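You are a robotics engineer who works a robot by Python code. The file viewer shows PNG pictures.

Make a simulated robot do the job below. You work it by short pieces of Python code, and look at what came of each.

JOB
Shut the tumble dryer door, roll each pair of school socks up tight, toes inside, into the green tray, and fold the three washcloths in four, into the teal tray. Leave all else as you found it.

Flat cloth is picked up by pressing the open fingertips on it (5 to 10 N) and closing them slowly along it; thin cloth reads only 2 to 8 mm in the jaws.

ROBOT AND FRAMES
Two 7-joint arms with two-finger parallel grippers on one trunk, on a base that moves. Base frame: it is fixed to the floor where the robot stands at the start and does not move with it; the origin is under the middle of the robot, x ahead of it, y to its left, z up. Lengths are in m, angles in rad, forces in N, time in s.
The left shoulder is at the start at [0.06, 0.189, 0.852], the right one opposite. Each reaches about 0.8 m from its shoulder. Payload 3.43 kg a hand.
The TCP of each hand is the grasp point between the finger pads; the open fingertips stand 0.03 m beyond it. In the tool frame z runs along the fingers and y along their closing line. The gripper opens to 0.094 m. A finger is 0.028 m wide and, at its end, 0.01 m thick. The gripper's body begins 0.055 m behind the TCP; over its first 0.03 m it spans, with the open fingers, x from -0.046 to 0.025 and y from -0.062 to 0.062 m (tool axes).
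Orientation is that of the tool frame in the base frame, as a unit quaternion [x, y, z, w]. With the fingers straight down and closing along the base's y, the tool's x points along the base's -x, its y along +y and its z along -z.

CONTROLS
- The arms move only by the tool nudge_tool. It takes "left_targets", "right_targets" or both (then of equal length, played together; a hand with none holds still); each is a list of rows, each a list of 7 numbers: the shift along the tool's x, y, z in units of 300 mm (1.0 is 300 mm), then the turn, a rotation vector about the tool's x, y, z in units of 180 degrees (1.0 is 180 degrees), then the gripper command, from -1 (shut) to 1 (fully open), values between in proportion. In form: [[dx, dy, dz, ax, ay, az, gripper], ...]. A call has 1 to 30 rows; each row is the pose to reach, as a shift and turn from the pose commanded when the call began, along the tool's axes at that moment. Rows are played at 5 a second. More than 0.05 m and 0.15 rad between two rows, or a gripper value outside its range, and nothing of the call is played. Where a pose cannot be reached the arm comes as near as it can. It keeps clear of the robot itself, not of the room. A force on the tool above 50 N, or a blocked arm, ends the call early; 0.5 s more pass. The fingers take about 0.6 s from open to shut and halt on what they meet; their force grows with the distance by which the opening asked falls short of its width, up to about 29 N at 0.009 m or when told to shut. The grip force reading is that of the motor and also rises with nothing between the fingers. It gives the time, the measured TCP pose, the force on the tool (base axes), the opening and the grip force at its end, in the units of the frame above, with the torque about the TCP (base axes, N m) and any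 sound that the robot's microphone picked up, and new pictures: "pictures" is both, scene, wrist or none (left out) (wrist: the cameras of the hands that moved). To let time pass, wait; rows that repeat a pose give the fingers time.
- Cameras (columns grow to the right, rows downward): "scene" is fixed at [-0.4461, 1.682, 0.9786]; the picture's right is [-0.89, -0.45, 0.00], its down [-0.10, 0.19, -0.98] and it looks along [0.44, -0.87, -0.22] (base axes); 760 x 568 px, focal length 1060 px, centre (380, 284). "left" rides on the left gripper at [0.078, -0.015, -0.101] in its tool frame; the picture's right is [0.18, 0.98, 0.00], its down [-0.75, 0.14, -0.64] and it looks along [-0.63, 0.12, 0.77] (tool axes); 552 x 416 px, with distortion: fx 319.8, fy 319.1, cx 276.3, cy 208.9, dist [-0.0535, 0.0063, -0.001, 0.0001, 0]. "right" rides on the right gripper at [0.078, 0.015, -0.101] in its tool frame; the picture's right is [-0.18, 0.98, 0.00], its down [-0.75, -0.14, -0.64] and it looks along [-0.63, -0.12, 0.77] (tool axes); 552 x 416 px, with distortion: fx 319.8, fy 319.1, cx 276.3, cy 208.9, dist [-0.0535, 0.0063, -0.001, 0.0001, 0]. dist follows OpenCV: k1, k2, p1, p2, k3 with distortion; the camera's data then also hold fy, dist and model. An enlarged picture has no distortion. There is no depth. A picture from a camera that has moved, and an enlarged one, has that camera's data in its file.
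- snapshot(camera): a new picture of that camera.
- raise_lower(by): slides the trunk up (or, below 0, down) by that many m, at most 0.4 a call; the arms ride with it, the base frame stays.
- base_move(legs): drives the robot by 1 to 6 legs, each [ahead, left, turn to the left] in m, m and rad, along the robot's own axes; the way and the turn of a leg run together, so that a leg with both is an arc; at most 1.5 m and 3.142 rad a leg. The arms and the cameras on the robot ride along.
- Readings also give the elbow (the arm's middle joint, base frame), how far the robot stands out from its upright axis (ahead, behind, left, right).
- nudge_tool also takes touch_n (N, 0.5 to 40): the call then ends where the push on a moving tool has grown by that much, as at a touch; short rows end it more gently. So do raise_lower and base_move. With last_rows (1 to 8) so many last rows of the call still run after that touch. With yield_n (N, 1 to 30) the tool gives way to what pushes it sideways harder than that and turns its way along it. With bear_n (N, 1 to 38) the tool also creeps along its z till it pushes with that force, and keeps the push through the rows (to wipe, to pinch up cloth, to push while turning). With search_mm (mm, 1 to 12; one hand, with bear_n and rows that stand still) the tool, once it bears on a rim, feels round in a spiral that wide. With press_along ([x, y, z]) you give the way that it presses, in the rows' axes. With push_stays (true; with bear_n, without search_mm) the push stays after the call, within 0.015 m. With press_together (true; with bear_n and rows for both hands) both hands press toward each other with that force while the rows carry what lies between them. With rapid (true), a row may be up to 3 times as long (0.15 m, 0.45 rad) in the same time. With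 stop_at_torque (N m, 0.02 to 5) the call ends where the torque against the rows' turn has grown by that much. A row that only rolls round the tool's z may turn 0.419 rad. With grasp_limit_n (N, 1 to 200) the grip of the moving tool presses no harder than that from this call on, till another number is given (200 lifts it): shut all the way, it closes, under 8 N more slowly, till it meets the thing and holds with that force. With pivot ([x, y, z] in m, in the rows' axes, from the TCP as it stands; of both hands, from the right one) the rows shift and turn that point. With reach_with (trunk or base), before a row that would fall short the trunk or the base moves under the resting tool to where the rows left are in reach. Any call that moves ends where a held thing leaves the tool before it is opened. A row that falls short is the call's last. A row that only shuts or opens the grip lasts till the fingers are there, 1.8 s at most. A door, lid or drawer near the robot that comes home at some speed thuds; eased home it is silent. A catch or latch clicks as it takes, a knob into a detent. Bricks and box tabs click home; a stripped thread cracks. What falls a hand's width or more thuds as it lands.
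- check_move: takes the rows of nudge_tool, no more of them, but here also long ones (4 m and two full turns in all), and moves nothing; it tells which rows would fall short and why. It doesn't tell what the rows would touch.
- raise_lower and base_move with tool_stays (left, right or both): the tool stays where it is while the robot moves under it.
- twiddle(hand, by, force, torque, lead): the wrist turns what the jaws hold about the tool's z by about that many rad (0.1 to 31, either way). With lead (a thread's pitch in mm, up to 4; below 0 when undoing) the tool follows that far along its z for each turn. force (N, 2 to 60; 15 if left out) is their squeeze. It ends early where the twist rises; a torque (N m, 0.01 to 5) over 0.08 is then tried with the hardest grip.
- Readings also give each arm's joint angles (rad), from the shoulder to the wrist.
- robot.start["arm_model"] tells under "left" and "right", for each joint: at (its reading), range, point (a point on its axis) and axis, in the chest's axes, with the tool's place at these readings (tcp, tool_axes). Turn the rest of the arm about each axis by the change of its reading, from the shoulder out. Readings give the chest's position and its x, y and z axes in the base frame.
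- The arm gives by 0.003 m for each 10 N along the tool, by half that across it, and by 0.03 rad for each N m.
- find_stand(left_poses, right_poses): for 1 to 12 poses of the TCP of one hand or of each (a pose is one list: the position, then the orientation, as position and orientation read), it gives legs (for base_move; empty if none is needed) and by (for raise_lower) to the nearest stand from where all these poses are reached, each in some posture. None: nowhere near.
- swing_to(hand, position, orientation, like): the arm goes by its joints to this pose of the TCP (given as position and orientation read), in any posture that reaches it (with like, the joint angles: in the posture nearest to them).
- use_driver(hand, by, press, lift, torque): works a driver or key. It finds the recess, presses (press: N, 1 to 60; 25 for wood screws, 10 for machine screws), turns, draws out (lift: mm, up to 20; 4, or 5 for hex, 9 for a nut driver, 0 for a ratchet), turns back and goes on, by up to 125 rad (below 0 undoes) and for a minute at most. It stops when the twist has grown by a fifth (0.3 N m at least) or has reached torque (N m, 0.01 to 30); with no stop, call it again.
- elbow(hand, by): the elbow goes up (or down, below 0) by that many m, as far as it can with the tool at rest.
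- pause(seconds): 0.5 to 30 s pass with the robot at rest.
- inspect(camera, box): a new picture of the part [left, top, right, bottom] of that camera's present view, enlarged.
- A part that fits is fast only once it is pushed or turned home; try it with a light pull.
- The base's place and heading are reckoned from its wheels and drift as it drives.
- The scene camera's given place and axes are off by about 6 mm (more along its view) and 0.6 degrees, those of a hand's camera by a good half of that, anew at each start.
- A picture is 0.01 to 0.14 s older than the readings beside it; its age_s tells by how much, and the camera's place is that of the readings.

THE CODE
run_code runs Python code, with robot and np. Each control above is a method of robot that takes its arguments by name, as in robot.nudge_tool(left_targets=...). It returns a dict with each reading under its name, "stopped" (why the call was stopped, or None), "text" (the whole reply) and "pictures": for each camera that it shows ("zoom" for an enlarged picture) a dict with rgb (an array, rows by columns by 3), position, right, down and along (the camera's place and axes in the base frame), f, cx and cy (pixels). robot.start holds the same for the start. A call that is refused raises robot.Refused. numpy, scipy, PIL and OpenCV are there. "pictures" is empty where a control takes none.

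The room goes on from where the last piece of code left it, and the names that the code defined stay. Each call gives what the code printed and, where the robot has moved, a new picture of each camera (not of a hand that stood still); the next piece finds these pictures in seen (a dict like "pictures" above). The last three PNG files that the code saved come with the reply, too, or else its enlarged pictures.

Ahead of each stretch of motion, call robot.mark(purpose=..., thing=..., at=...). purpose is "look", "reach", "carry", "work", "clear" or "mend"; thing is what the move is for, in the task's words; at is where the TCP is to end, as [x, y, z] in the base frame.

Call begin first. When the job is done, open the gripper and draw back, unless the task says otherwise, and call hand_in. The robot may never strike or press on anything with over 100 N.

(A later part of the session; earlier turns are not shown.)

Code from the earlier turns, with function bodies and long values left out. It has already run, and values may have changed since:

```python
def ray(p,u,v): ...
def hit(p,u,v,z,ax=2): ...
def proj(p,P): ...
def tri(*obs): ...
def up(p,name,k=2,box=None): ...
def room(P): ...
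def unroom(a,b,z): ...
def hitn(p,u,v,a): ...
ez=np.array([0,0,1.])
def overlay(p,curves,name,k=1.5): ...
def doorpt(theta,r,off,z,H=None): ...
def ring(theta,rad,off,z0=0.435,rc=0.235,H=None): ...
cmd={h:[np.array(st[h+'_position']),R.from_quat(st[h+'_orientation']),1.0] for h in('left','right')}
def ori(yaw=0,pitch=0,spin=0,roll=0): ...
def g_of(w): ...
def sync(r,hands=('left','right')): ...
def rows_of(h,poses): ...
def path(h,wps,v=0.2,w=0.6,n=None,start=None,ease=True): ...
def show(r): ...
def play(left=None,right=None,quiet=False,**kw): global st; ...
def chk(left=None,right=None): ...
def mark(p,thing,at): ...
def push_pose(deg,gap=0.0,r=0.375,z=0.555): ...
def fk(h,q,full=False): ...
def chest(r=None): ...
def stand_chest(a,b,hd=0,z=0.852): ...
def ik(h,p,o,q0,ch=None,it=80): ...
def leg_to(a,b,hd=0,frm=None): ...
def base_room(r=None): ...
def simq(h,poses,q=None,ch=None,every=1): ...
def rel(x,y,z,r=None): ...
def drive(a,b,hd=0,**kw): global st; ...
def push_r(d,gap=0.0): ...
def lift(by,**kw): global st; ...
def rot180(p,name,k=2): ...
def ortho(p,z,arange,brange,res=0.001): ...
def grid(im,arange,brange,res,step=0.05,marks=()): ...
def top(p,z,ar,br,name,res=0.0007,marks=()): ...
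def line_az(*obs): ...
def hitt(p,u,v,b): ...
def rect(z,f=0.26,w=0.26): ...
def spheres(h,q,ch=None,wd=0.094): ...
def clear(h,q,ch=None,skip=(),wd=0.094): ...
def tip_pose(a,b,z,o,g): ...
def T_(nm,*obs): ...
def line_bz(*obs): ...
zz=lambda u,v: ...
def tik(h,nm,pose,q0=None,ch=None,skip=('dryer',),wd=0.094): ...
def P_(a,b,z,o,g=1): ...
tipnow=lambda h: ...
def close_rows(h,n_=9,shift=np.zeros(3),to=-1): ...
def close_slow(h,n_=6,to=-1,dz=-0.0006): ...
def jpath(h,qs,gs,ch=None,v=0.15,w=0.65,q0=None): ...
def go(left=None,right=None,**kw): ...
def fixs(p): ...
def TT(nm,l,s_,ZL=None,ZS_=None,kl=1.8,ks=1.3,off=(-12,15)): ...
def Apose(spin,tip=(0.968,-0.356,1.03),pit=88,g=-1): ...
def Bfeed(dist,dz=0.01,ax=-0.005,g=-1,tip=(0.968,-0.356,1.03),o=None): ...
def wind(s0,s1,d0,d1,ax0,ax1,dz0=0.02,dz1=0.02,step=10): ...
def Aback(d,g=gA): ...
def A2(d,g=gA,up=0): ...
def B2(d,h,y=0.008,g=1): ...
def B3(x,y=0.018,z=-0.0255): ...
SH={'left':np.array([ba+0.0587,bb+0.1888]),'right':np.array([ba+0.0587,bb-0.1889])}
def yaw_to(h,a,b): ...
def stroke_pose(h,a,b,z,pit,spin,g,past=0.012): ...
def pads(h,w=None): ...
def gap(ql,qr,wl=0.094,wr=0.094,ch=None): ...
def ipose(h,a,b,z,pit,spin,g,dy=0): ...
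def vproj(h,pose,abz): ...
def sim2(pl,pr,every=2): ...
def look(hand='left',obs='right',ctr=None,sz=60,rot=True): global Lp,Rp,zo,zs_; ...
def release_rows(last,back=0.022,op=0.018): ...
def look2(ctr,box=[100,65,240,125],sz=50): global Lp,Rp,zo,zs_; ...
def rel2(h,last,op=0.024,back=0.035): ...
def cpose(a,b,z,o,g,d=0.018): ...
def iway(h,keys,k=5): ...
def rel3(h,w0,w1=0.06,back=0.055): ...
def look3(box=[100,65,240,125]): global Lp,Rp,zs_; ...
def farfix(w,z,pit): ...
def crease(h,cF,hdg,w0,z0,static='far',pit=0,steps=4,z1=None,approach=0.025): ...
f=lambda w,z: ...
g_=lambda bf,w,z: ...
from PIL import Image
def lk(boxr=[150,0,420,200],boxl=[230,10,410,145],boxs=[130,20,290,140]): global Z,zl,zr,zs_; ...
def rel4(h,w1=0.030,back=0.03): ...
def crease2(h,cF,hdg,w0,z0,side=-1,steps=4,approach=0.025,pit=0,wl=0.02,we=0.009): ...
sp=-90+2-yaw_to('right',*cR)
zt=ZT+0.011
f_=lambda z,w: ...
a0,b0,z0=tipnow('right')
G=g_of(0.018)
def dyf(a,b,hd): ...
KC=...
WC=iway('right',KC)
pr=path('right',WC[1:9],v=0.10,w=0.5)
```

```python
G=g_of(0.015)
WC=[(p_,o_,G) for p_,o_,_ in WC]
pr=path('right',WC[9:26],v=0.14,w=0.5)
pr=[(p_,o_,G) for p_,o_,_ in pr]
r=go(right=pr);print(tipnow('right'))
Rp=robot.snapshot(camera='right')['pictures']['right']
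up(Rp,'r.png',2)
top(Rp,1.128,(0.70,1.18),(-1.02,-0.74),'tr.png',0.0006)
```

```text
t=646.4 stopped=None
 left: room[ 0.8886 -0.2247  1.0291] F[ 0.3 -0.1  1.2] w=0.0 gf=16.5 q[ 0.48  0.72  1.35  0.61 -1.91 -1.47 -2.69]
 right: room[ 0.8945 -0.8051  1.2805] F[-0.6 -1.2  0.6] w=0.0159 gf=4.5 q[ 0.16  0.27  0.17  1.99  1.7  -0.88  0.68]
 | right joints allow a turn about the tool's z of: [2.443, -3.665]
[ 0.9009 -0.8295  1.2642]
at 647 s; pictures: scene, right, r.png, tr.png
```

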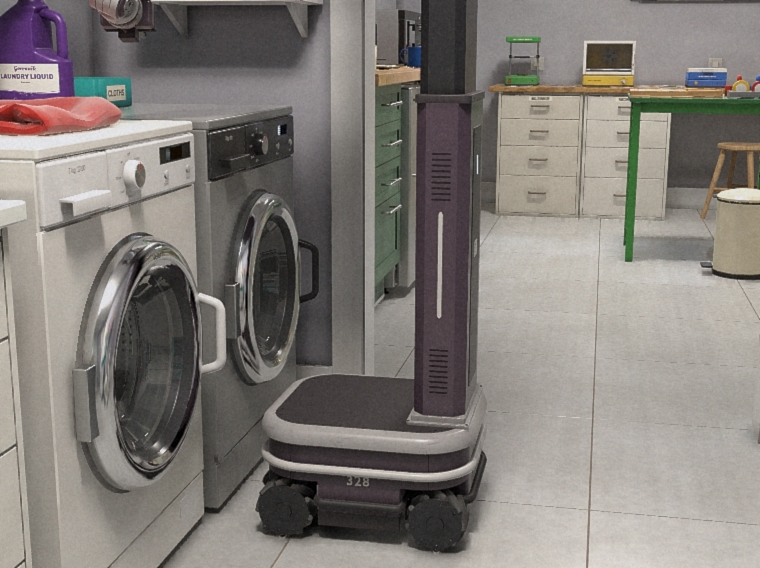

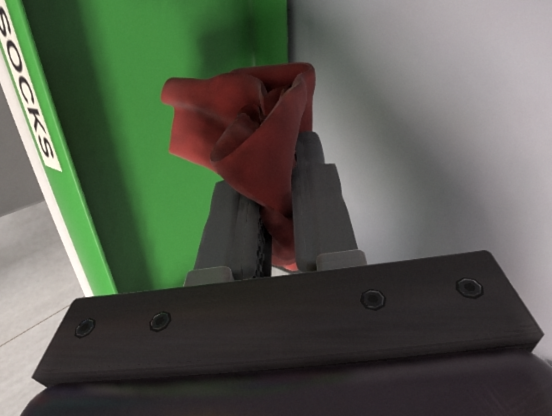

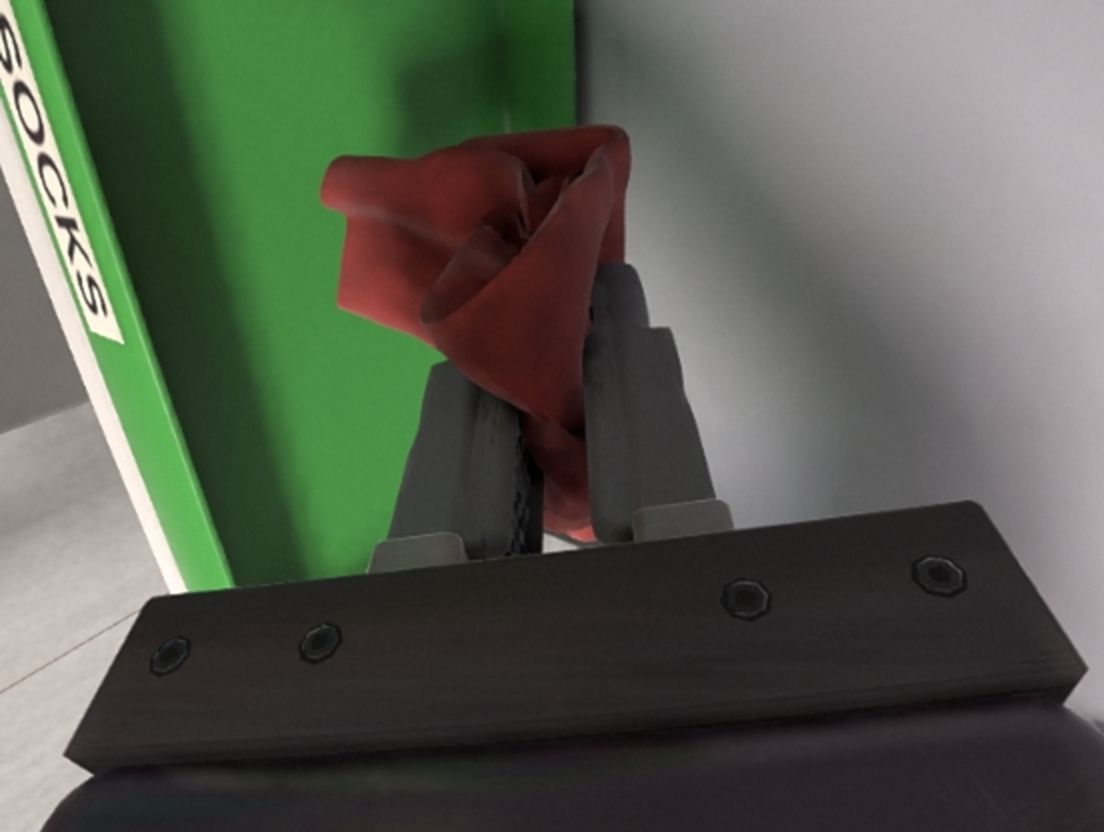

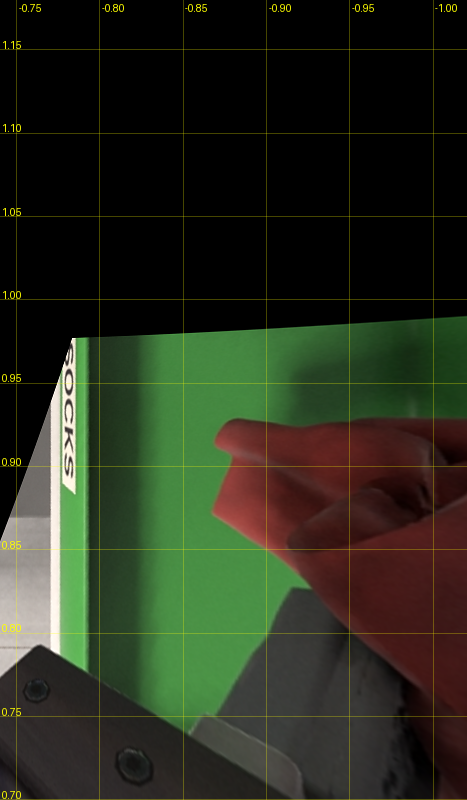

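```python
zr=robot.inspect(camera='right',box=[200,0,340,105])['pictures']['zoom']
im=Image.fromarray(np.clip(zr['rgb'].astype(float)*2,0,255).astype(np.uint8));im.save('zr.png')
for uv in [(287,5),(288,50)]: print('rim',room(hit(Rp,*uv,1.165)))
for uv in [(250,10),(253,50)]: print('foot',room(hit(Rp,*uv,1.127)))
for uv in [(25,5),(112,290)]: print('left rim',room(hit(Rp,*uv,1.165)))
print(room(np.array(Rp['position'])))
```

```text
rim [ 0.9813 -0.9948  1.165 ]
rim [ 0.9437 -0.9951  1.165 ]
foot [ 0.9799 -0.9884  1.127 ]
foot [ 0.9446 -0.9894  1.127 ]
left rim [ 0.971  -0.7799  1.165 ]
left rim [ 0.8106 -0.7761  1.165 ]
[ 0.9496 -0.7096  1.3468]
at 647 s; pictures: zr.png
```

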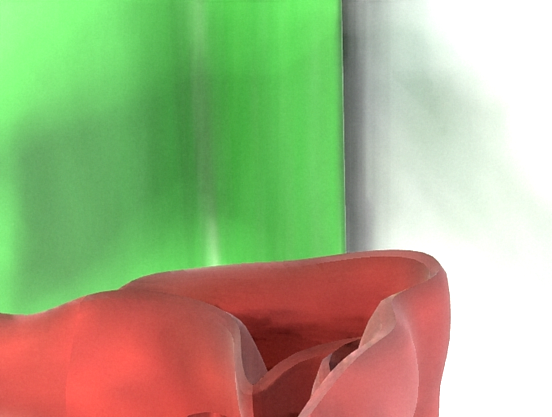

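```python
KC=[(0.90,-0.83,1.265,57,-90,G,dyf(0.90,-0.83,-75)),(0.892,-0.865,1.225,57,-90,G,dyf(0.892,-0.865,-86)),(0.89,-0.905,1.19,58,-90,G,dyf(0.89,-0.905,-90)),(0.89,-0.945,1.159,59,-90,G,dyf(0.89,-0.945,-90))]
pr=path('right',iway('right',KC)[1:],v=0.06,w=0.4)
r=go(right=pr);print(tipnow('right'))
Rp=robot.snapshot(camera='right')['pictures']['right']
up(Rp,'r.png',2)
```

```text
t=651.2 stopped=None
 left: room[ 0.8887 -0.2251  1.0291] F[ 0.4 -0.2  1.1] w=0.0 gf=16.4 q[ 0.48  0.72  1.35  0.61 -1.91 -1.47 -2.69]
 right: room[ 0.8907 -0.9185  1.1735] F[-0.8 -1.6  1.2] w=0.0159 gf=3.9 q[ 0.4   0.65  0.25  1.69  1.56 -0.92  0.91]
 | right joints allow a turn about the tool's z of: [2.094, -3.84]
[ 0.8905 -0.9443  1.1581]
at 651 s; pictures: scene, right, r.png
```

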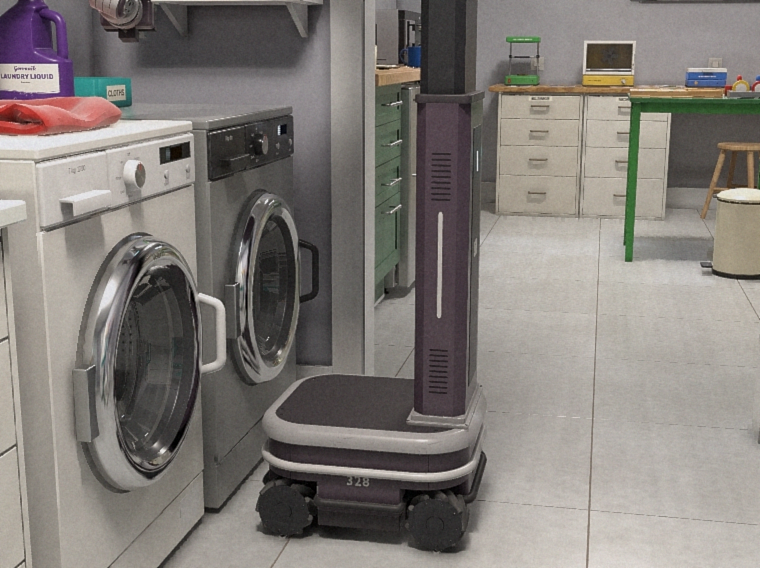

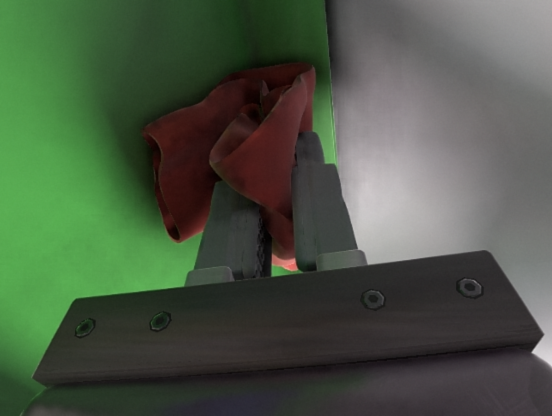

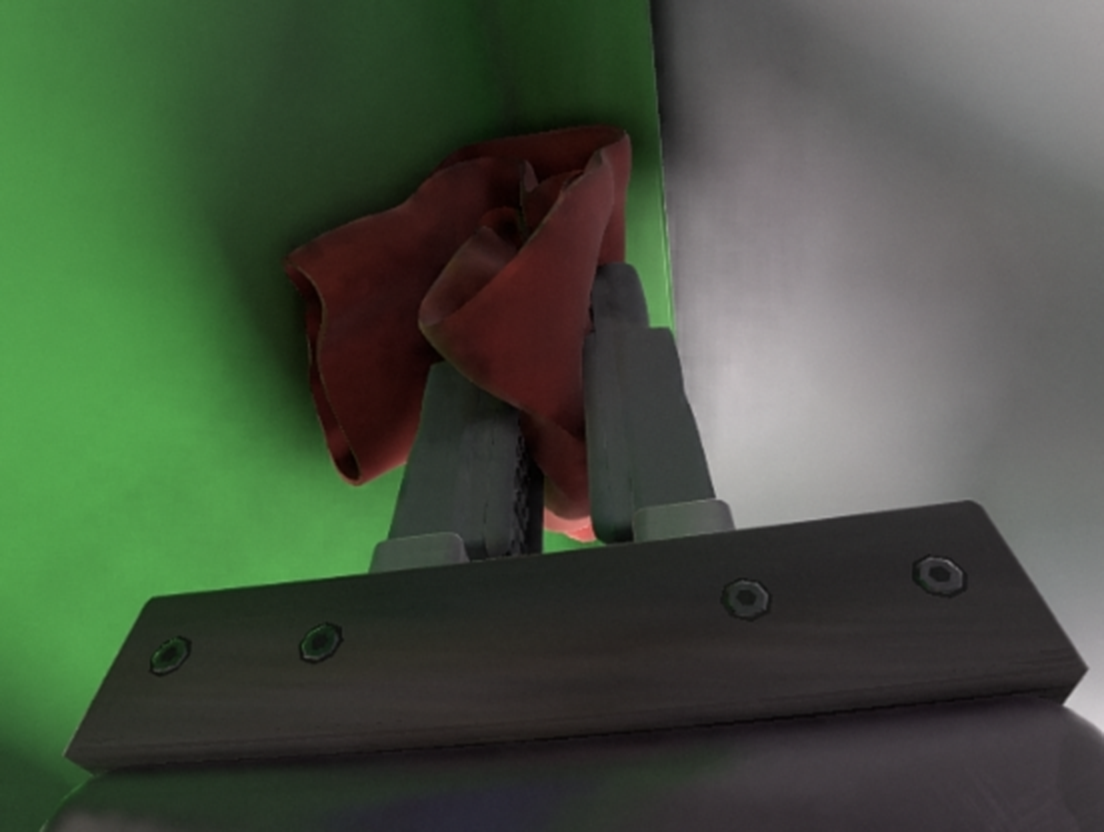

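```python
print('cuff',room(hit(Rp,145,132,1.134)),room(hit(Rp,178,241,1.134)),'foot',room(hit(Rp,255,30,1.127)),'rim',room(hit(Rp,329,60,1.165)))
p_,o_,_=cmd['right'];yv=o_.apply([0,1,0]);yv*=np.sign(yv[2]);zv=o_.apply([0,0,1]);hv=zv*[1,1,0];hv/=np.linalg.norm(hv)
pr=[(p_+yv*(w-0.016)/2,o_,g_of(w)) for w in (0.024,0.033,0.042,0.05)]
mark('clear','red school socks',(0.89,-0.84,1.24))
r=go(right=pr)
Rp=robot.snapshot(camera='right')['pictures']['right']
def bright(p,name,g=0.6,k=2):
    im=(255*(p['rgb']/255.)**g).astype(np.uint8);Image.fromarray(im).resize((im.shape[1]*k,im.shape[0]*k),Image.BICUBIC).save(name)
bright(Rp,'r.png')
```

```text
cuff [ 0.9247 -0.9004  1.134 ] [ 0.8756 -0.8915  1.134 ] foot [ 0.9362 -0.9889  1.127 ] rim [ 0.9187 -0.994   1.165 ]
t=652.4 stopped=None
 left: room[ 0.8887 -0.2251  1.0292] F[ 0.4 -0.2  1.2] w=0.0 gf=16.8 q[ 0.48  0.72  1.35  0.61 -1.91 -1.47 -2.69]
 right: room[ 0.8902 -0.9272  1.1884] F[-0.3 -1.2  1. ] w=0.0501 gf=0.1 q[ 0.42  0.63  0.23  1.69  1.58 -0.9   0.86]
 | right joints allow a turn about the tool's z of: [2.269, -3.84]
at 653 s; pictures: scene, right, r.png
```

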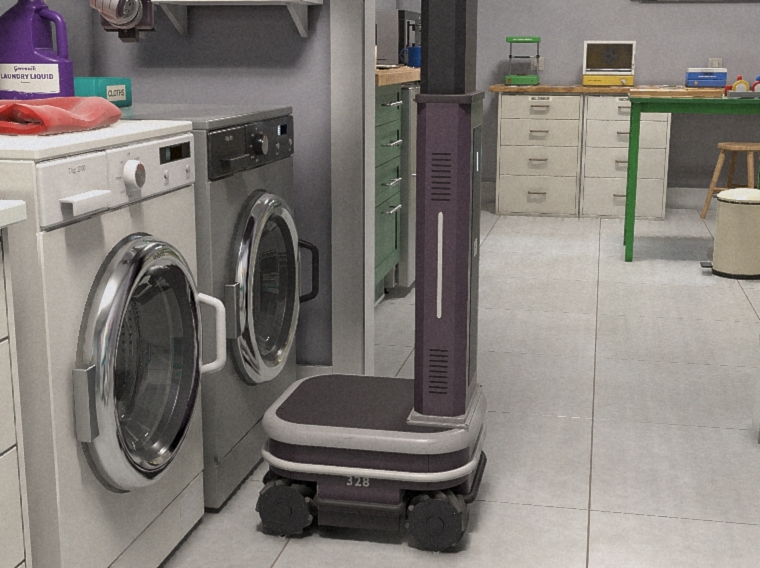

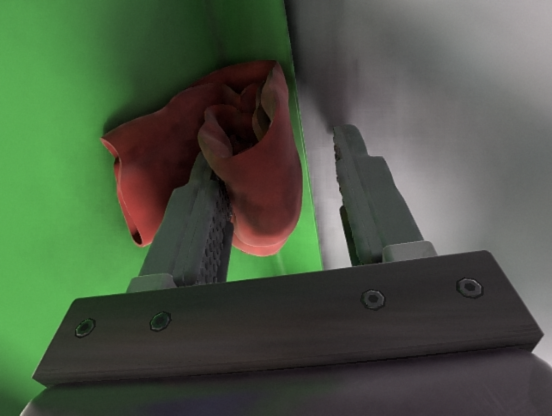

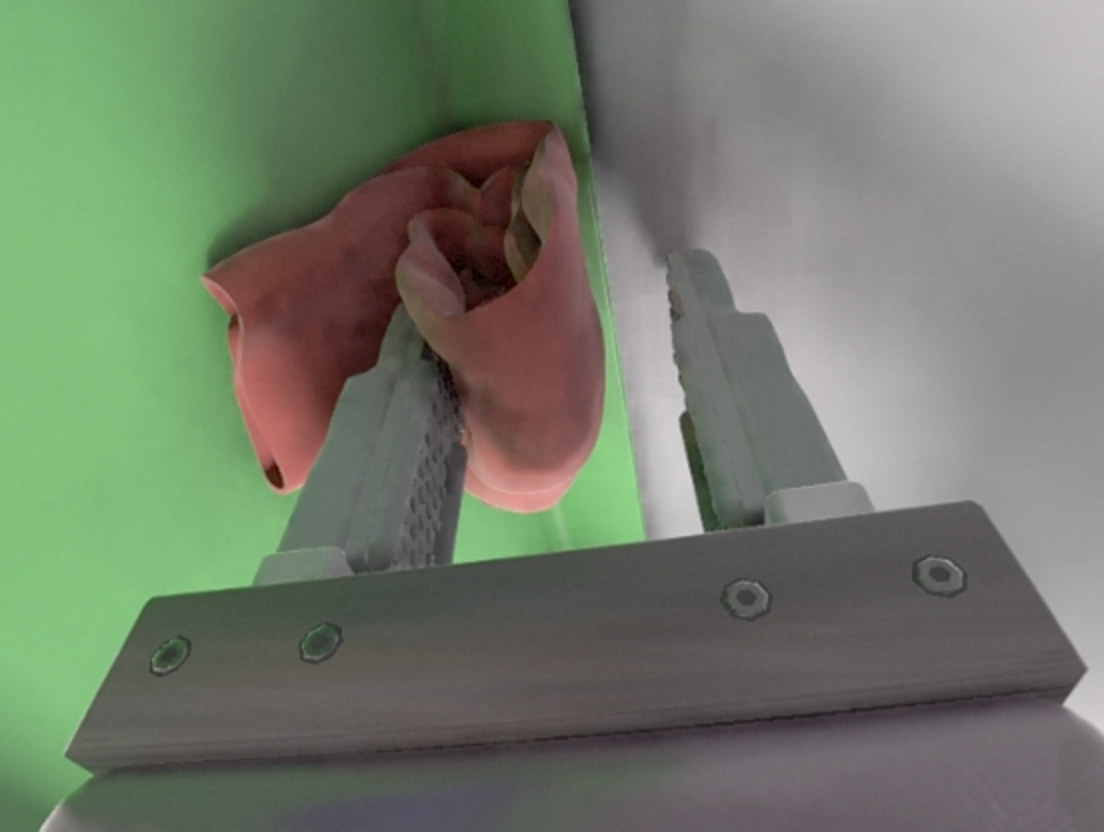

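```python
p1,o_,G=cmd['right']
pr=path('right',[(p1-hv*0.03+ez*0.002,o_,G),(p1-hv*0.055+ez*0.014,o_,G),(p1-hv*0.068+ez*0.05,o_,G)],v=0.05)
r=go(right=pr)
Rp=robot.snapshot(camera='right')['pictures']['right']
bright(Rp,'r.png')
top(Rp,1.145,(0.80,1.0),(-1.01,-0.84),'tr.png',0.0003)
```

```text
t=655.4 stopped=None
 left: room[ 0.8886 -0.2247  1.0291] F[ 0.4 -0.2  1.2] w=0.0 gf=16.1 q[ 0.48  0.72  1.35  0.61 -1.91 -1.47 -2.69]
 right: room[ 0.891  -0.8586  1.2387] F[-0.9 -1.3  1.3] w=0.0498 gf=0.1 q[ 0.26  0.48  0.21  1.79  1.75 -1.    0.78]
 | right joints allow a turn about the tool's z of: [2.269, -3.665]
at 655 s; pictures: scene, right, r.png, tr.png
```

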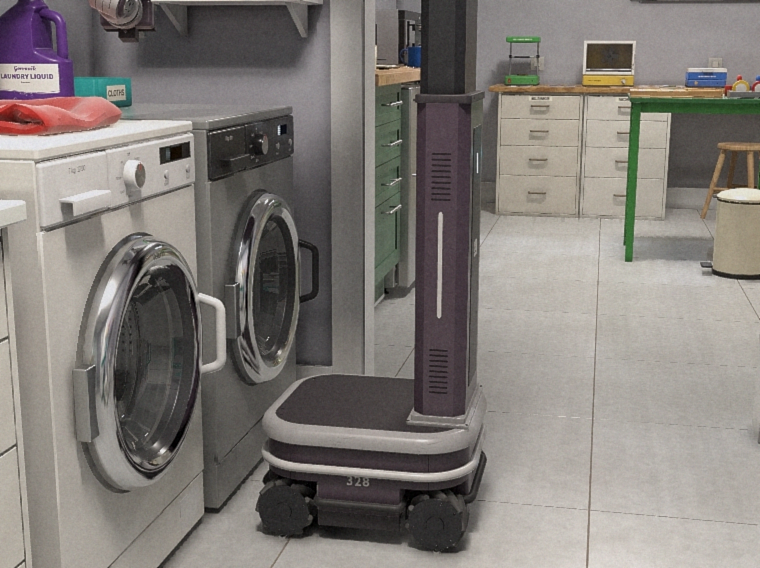

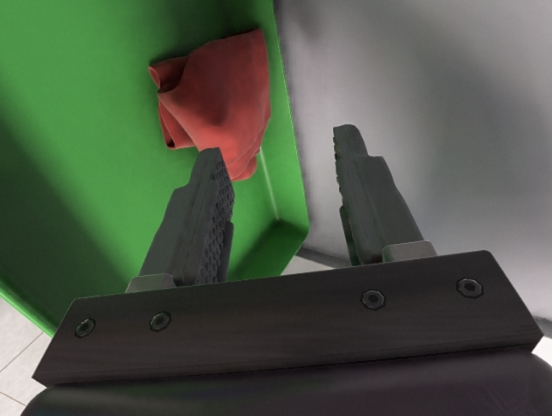

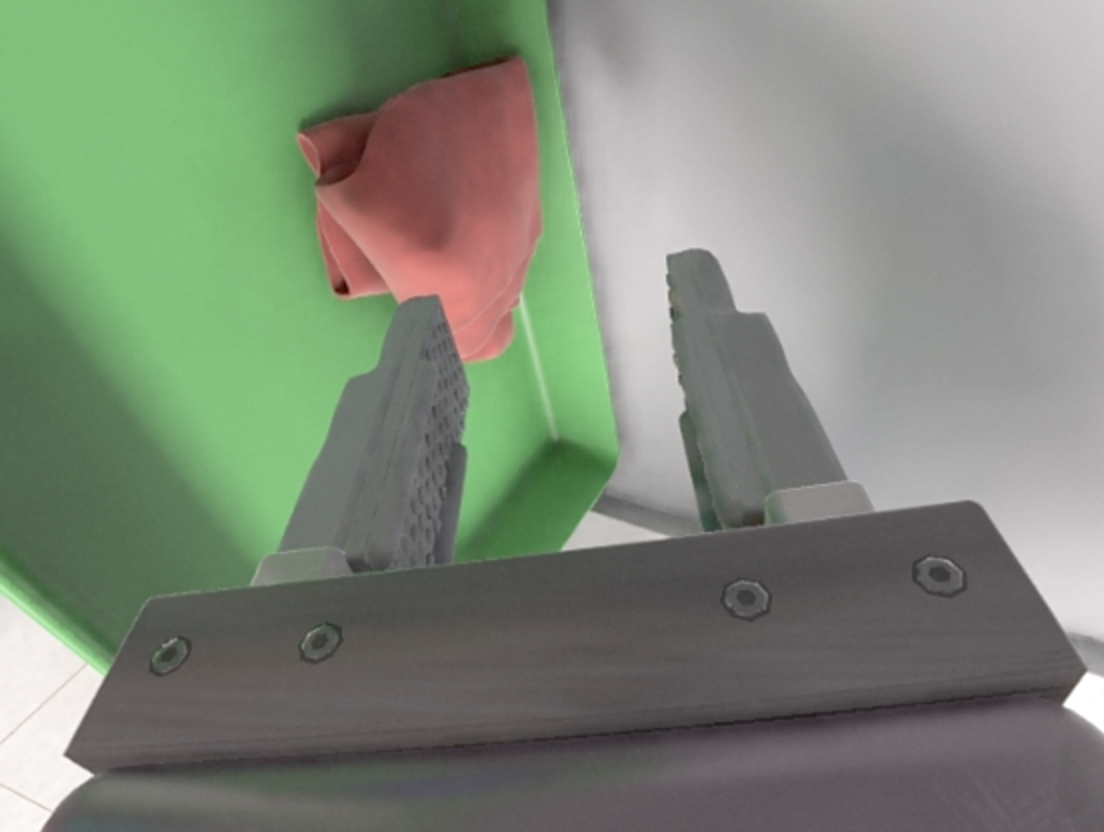

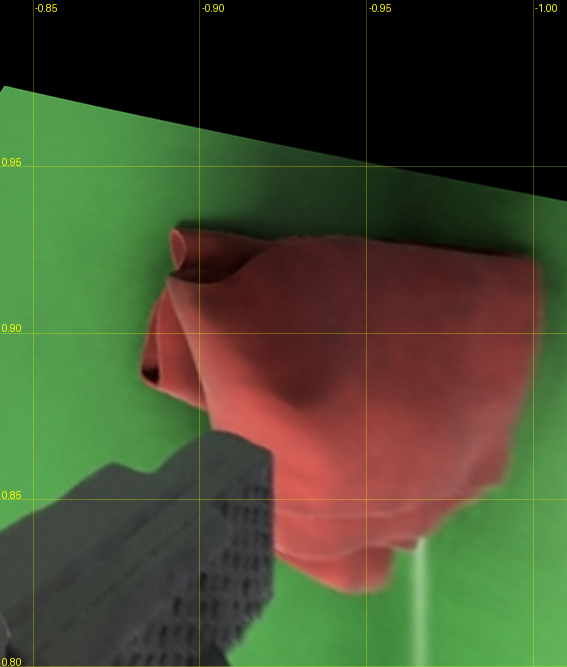

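```python
a0,b0,z0=tipnow('right');G=g_of(0.06)
KC=[(a0,b0,z0,59,-90,cmd['right'][2],dyf(a0,b0,-90)),(0.94,-0.875,1.245,54,-90,G,dyf(0.94,-0.875,-62)),(1.015,-0.865,1.225,48,-90,G,dyf(1.015,-0.865,-30))]
pr=path('right',iway('right',KC)[1:],v=0.1,w=0.5)
sim2([tuple(cmd['left'])]*len(pr),pr,2)
```

```text
0 [ 0.47  0.74  1.33  0.6  -1.92 -1.47 -2.69] 0.0 [ 0.26  0.45  0.21  1.81  1.71 -0.96  0.76] 0.0 (0.258, 'up1', 'up1') {} {'shelf': (0.007, 'fing'), 'wall': (0.035, 'fing')}
2 [ 0.47  0.74  1.33  0.6  -1.92 -1.47 -2.69] 0.0 [ 0.28  0.39  0.21  1.86  1.64 -0.85  0.72] 0.0 (0.258, 'up1', 'up1') {} {'shelf': (0.017, 'fing'), 'wall': (0.037, 'fing')}
4 [ 0.47  0.74  1.33  0.6  -1.92 -1.47 -2.69] 0.0 [ 0.32  0.34  0.21  1.89  1.53 -0.69  0.66] 0.0 (0.258, 'up1', 'up1') {} {'shelf': (0.025, 'fing'), 'wall': (0.039, 'fing')}
6 [ 0.47  0.74  1.33  0.6  -1.92 -1.47 -2.69] 0.0 [ 0.37  0.32  0.21  1.89  1.39 -0.49  0.62] 0.0 (0.258, 'up1', 'up1') {} {'shelf': (0.027, 'fing'), 'wall': (0.042, 'fing')}
8 [ 0.47  0.74  1.33  0.6  -1.92 -1.47 -2.69] 0.0 [ 0.43  0.33  0.22  1.84  1.23 -0.3   0.6 ] 0.0 (0.258, 'up1', 'up1') {} {'shelf': (0.025, 'fing'), 'wall': (0.046, 'fing')}
10 [ 0.47  0.74  1.33  0.6  -1.92 -1.47 -2.69] 0.0 [ 0.47  0.35  0.26  1.75  1.07 -0.15  0.62] 0.0 (0.258, 'up1', 'up1') {} {'shelf': (0.019, 'fing'), 'wall': (0.049, 'fing')}
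12 [ 0.47  0.74  1.33  0.6  -1.92 -1.47 -2.69] 0.0 [ 0.5   0.33  0.39  1.6   0.94 -0.02  0.64] 0.0 (0.258, 'up1', 'up1') {} {'shelf': (0.013, 'fing')}
at 655 s; pictures: none, as the robot has not moved
```

```python
KC=[(a0,b0,z0,59,-90,cmd['right'][2],dyf(a0,b0,-90)),(0.93,-0.872,1.243,59,-90,G,dyf(0.93,-0.872,-58)),(0.975,-0.862,1.236,59,-90,G,-6),(1.0,-0.858,1.23,58,-90,G,0)]
pr=path('right',iway('right',KC)[1:],v=0.1,w=0.5)
sim2([tuple(cmd['left'])]*len(pr),pr,3)
mark('look','blue school socks',(0.978,-0.846,1.246))
r=go(right=pr)
Rp=robot.snapshot(camera='right')['pictures']['right']
bright(Rp,'r.png')
top(Rp,1.145,(0.92,1.15),(-1.0,-0.78),'tr.png',0.0003)
```

```text
0 [ 0.47  0.74  1.33  0.6  -1.92 -1.47 -2.69] 0.0 [ 0.26  0.45  0.22  1.82  1.69 -0.96  0.79] 0.0 (0.258, 'up1', 'up1') {} {'shelf': (0.004, 'fing'), 'wall': (0.036, 'fing')}
3 [ 0.47  0.74  1.33  0.6  -1.92 -1.47 -2.69] 0.0 [ 0.29  0.34  0.25  1.92  1.47 -0.81  0.82] 0.0 (0.258, 'up1', 'up1') {} {'shelf': (0.014, 'fing'), 'wall': (0.042, 'fing')}
6 [ 0.47  0.74  1.33  0.6  -1.92 -1.47 -2.69] 0.0 [ 0.37  0.24  0.31  1.97  1.06 -0.6   0.94] 0.0 (0.258, 'up1', 'up1') {} {'shelf': (0.021, 'fing')}
9 [ 0.47  0.74  1.33  0.6  -1.92 -1.47 -2.69] 0.0 [ 0.46  0.2   0.43  1.89  0.48 -0.44  1.25] 0.0 (0.258, 'up1', 'up1') {} {'shelf': (0.015, 'fing')}
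12 [ 0.47  0.74  1.33  0.6  -1.92 -1.47 -2.69] 0.0 [ 0.51  0.25  0.46  1.76 -0.01 -0.34  1.58] 0.0 (0.258, 'up1', 'up1') {} {'shelf': (0.008, 'fing')}
t=658.5 stopped=None
 left: room[ 0.8889 -0.2251  1.0291] F[ 0.2 -0.1  1.1] w=0.0 gf=16.6 q[ 0.48  0.73  1.35  0.61 -1.91 -1.46 -2.69]
 right: room[ 0.9784 -0.8449  1.2447] F[-2.3 -0.6  0. ] w=0.06 gf=0.0 q[ 0.51  0.3   0.37  1.83 -0.02 -0.36  1.58]
 | right joints allow a turn about the tool's z of: [1.396, -4.538]
at 658 s; pictures: scene, right, r.png, tr.png
```

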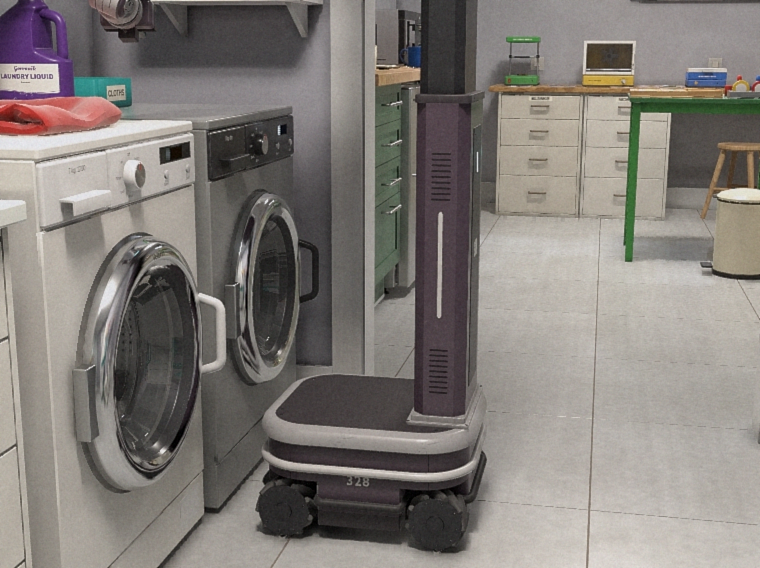

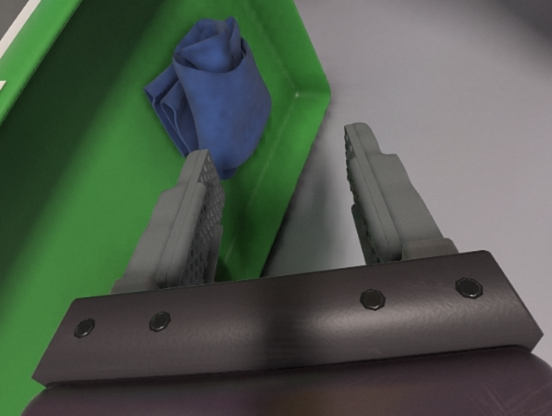

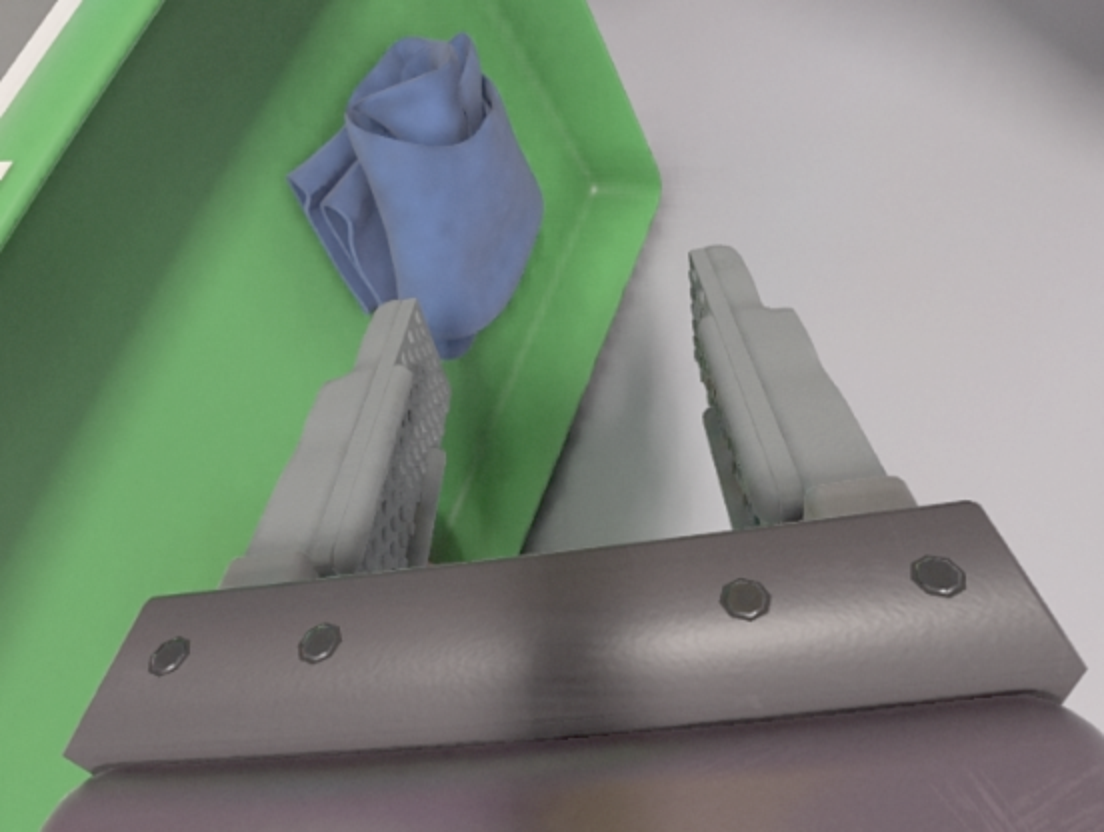

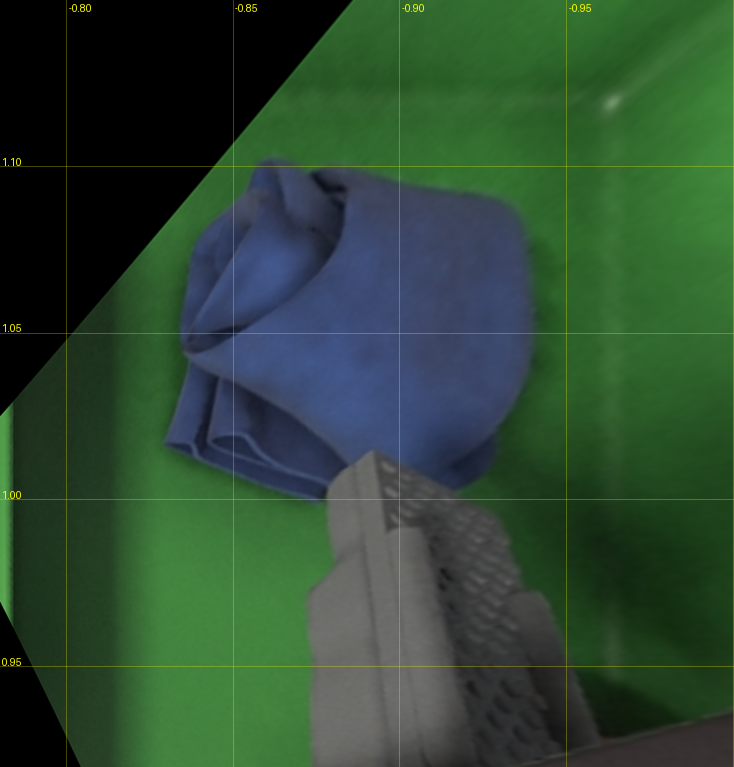

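```python
zr=robot.inspect(camera='right',box=[130,5,290,125])['pictures']['zoom'];bright(zr,'zr.png',0.55,2)
zr2=robot.inspect(camera='right',box=[160,10,260,85])['pictures']['zoom'];bright(zr2,'zr2.png',0.5,2)
```

```text
at 658 s; pictures: zr.png, zr2.png
```

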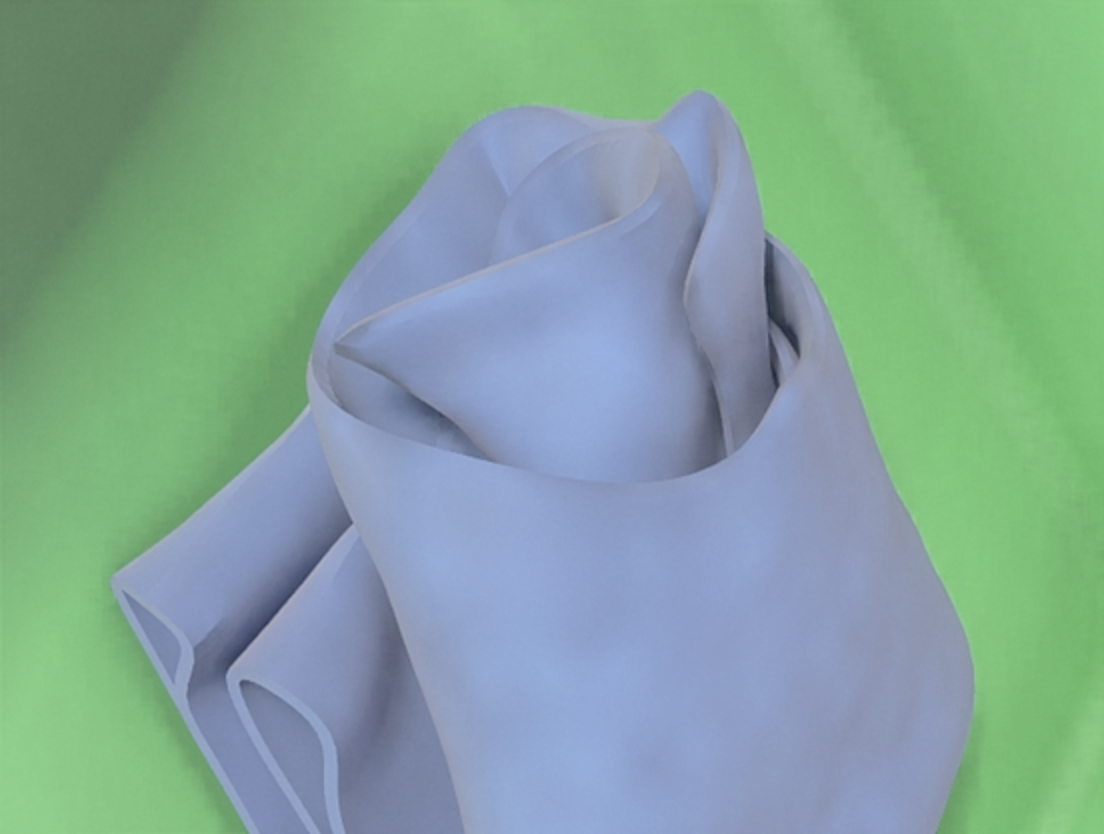

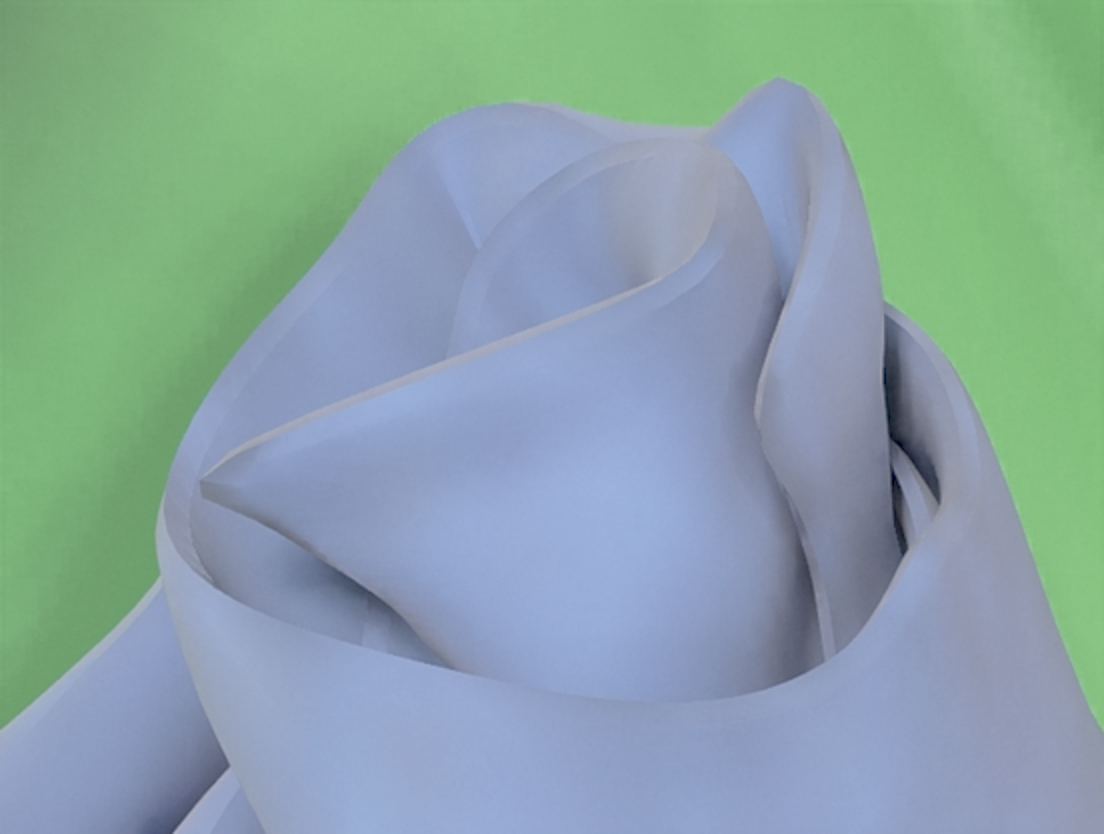

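```python
for nm,uv in dict(cuffL=(146,89),cuffR=(186,158),frontL=(174,62),frontR=(200,140),rearL=(243,38),rearM=(271,105),end=(228,178)).items():
    print(nm,np.round(room(hit(Rp,*uv,1.133 if 'cuff' in nm else 1.15)),3))
for c_ in [(1.055,-0.885),(1.03,-0.872)]:
  for pit in (0,4,8,12,16):
    ps=ipose('right',*c_,1.139,pit,-88,1)
    r=robot.check_move(right_targets=rows_of('right',[ps]))
    print(c_,pit,r['text'][:150])
print(SH if not callable(SH) else SH('right'))
```

```text
cuffL [ 1.023 -0.838  1.133]
cuffR [ 1.004 -0.888  1.133]
frontL [ 1.04  -0.835  1.15 ]
frontR [ 1.014 -0.878  1.15 ]
rearL [ 1.095 -0.871  1.15 ]
rearM [ 1.081 -0.929  1.15 ]
end [ 1.006 -0.919  1.15 ]
(1.055, -0.885) 0 right hand would fall short: row 1 (row 1: joint 6 at its end (1 is at the shoulder); short by 0.03 m and 0.262 rad; no clear posture reaches the last
(1.055, -0.885) 4 right hand would fall short: row 1 (row 1: joint 6 at its end (1 is at the shoulder); short by 0.024 m and 0.192 rad; no clear posture reaches the las
(1.055, -0.885) 8 right hand would fall short: row 1 (row 1: joint 6 at its end (1 is at the shoulder); short by 0.017 m and 0.122 rad; no clear posture reaches the las
(1.055, -0.885) 12 right hand would fall short: row 1 (row 1: joint 6 at its end (1 is at the shoulder); short by 0.008 m and 0.052 rad; the last pose is in reach with t
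(1.055, -0.885) 16 every row is in reach
(1.03, -0.872) 0 right hand would fall short: row 1 (row 1: joint 6 at its end (1 is at the shoulder); short by 0.021 m and 0.209 rad; no clear posture reaches the las
(1.03, -0.872) 4 right hand would fall short: row 1 (row 1: joint 3, 6 at its end (1 is at the shoulder); short by 0.014 m and 0.14 rad; no clear posture reaches the l
(1.03, -0.872) 8 right hand would fall short: row 1 (row 1: joint 6 at its end (1 is at the shoulder); short by 0.008 m and 0.07 rad; the last pose is in reach with th
(1.03, -0.872) 12 every row is in reach
(1.03, -0.872) 16 every row is in reach
{'left': array([ 0.5059, -0.206 ]), 'right': array([ 0.5059, -0.5837])}
at 658 s; pictures: scene
```

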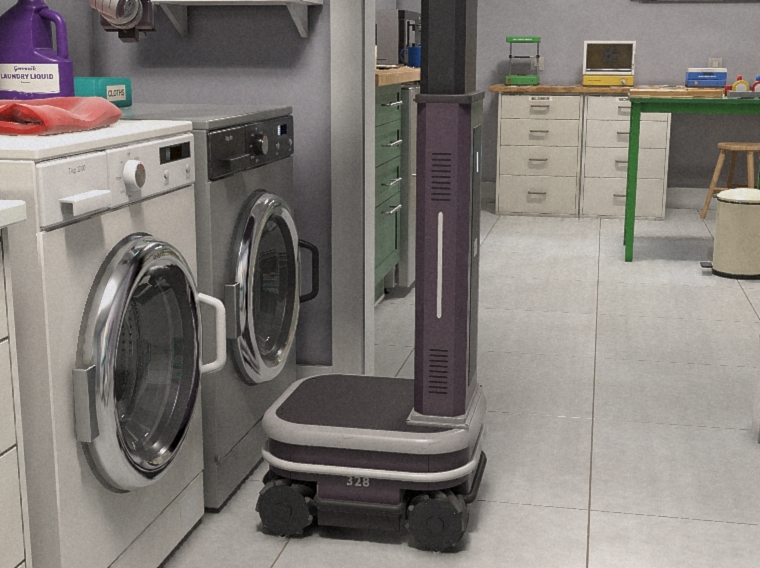

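```python
a0,b0,z0=tipnow('right')
cF=np.array([1.015,-0.869]);hd=yaw_to('right',*cF);u_=np.array([np.cos(np.radians(hd)),np.sin(np.radians(hd))]);PT=16
cs,sn=np.cos(np.radians(PT)),np.sin(np.radians(PT))
fB=lambda w,z,g=None:ipose('right',*(cF+u_*w/2*cs),z+w/2*sn,PT,-90,g_of(w) if g is None else g)
c0=cF+u_*0.03*cs
KC=[(a0,b0,z0,58,-90,G,0),(1.02,-0.871,1.222,36,-90,G,0),(c0[0]-0.003,c0[1]+0.002,1.19,PT,-90,G,0)]
pr=path('right',iway('right',KC)[1:],v=0.08,w=0.5)
sim2([tuple(cmd['left'])]*len(pr),pr,3)
mark('mend','blue school socks',(1.02,-0.872,1.165))
r=go(right=pr)
Rp=robot.snapshot(camera='right')['pictures']['right']
top(Rp,1.147,(0.95,1.13),(-0.98,-0.80),'tr.png',0.0003)
```

```text
0 [ 0.47  0.74  1.33  0.6  -1.92 -1.47 -2.69] 0.0 [ 0.51  0.32  0.34  1.78 -0.01 -0.26  1.58] 0.0 (0.258, 'up1', 'up1') {} {'shelf': (0.01, 'fing')}
3 [ 0.47  0.74  1.33  0.6  -1.92 -1.47 -2.69] 0.0 [0.51 0.46 0.2  1.56 0.01 0.22 1.56] 0.0 (0.258, 'up1', 'up1') {} {'shelf': (0.019, 'fing'), 'wall': (0.041, 'body')}
6 [ 0.47  0.74  1.33  0.6  -1.92 -1.47 -2.69] 0.0 [0.52 0.74 0.05 1.2  0.   0.75 1.57] 0.0 (0.258, 'up1', 'up1') {} {'shelf': (0.018, 'fing'), 'wall': (0.017, 'body')}
8 [ 0.47  0.74  1.33  0.6  -1.92 -1.47 -2.69] 0.0 [ 0.51  1.   -0.21  1.11  0.    0.96  1.57] 0.003 (0.258, 'up1', 'up1') {} {'shelf': (0.009, 'fing'), 'wall': (0.007, 'body')}
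t=660.8 stopped=None
 left: room[ 0.8883 -0.2251  1.0293] F[0.  0.  1.1] w=0.0 gf=16.1 q[ 0.48  0.72  1.35  0.61 -1.91 -1.46 -2.69]
 right: room[ 1.0294 -0.8753  1.2192] F[-0.3 -0.1  0.5] w=0.06 gf=0.0 q[ 0.51  0.9  -0.01  1.    0.    0.96  1.57]
 | right joints allow a turn about the tool's z of: [1.396, -4.538]
at 661 s; pictures: scene, right, tr.png
```

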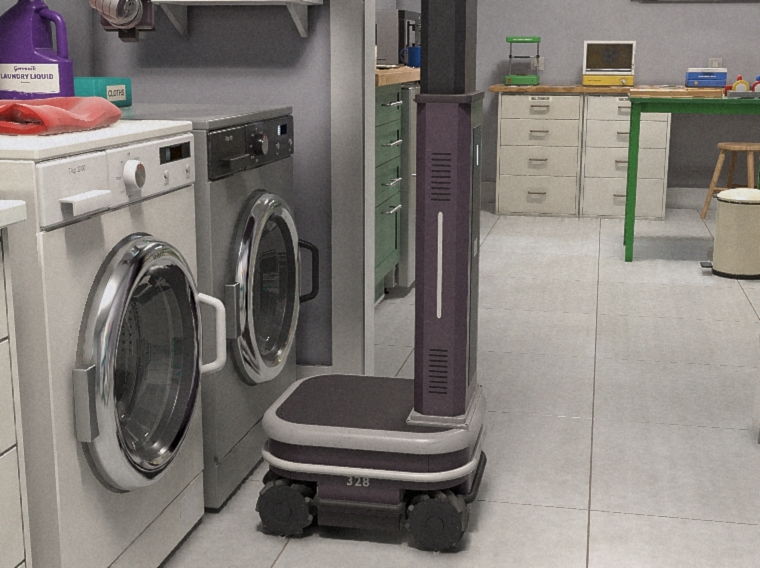

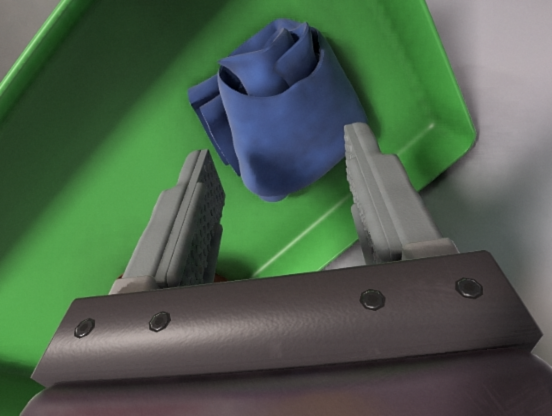

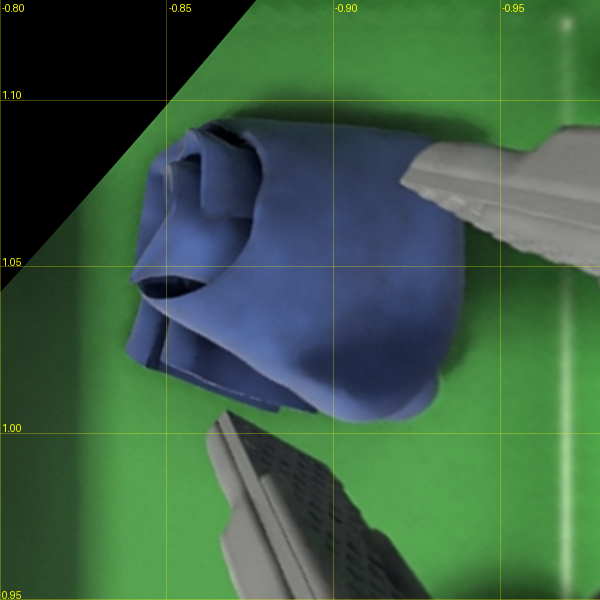

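```python
cF=np.array([1.018,-0.873]);zt=1.1345
pr=path('right',[fB(0.06,zt+0.02),fB(0.06,zt)],v=0.05)
pr+=[fB(w,zt) for w in (0.05,0.04,0.031,0.023)]+[fB(0.012,zt,-1)]*2
mark('reach','blue school socks',(1.016,-0.872,1.165))
r=go(right=pr);print(tipnow('right'))
Rp=robot.snapshot(camera='right')['pictures']['right'];bright(Rp,'r.png')
```

```text
t=663.7 stopped=None
 left: room[ 0.8886 -0.225   1.0291] F[0.1 0.1 1.2] w=0.0 gf=16.4 q[ 0.48  0.73  1.35  0.61 -1.91 -1.46 -2.69]
 right: room[ 1.0173 -0.8703  1.1678] F[ 1.9 -1.   5.8] w=0.0087 gf=26.5 q[0.52 0.85 0.09 1.14 0.   0.76 1.57]
 | right joints allow a turn about the tool's z of: [1.396, -4.538]
[ 1.0251 -0.8747  1.1392]
at 664 s; pictures: scene, right, r.png
```

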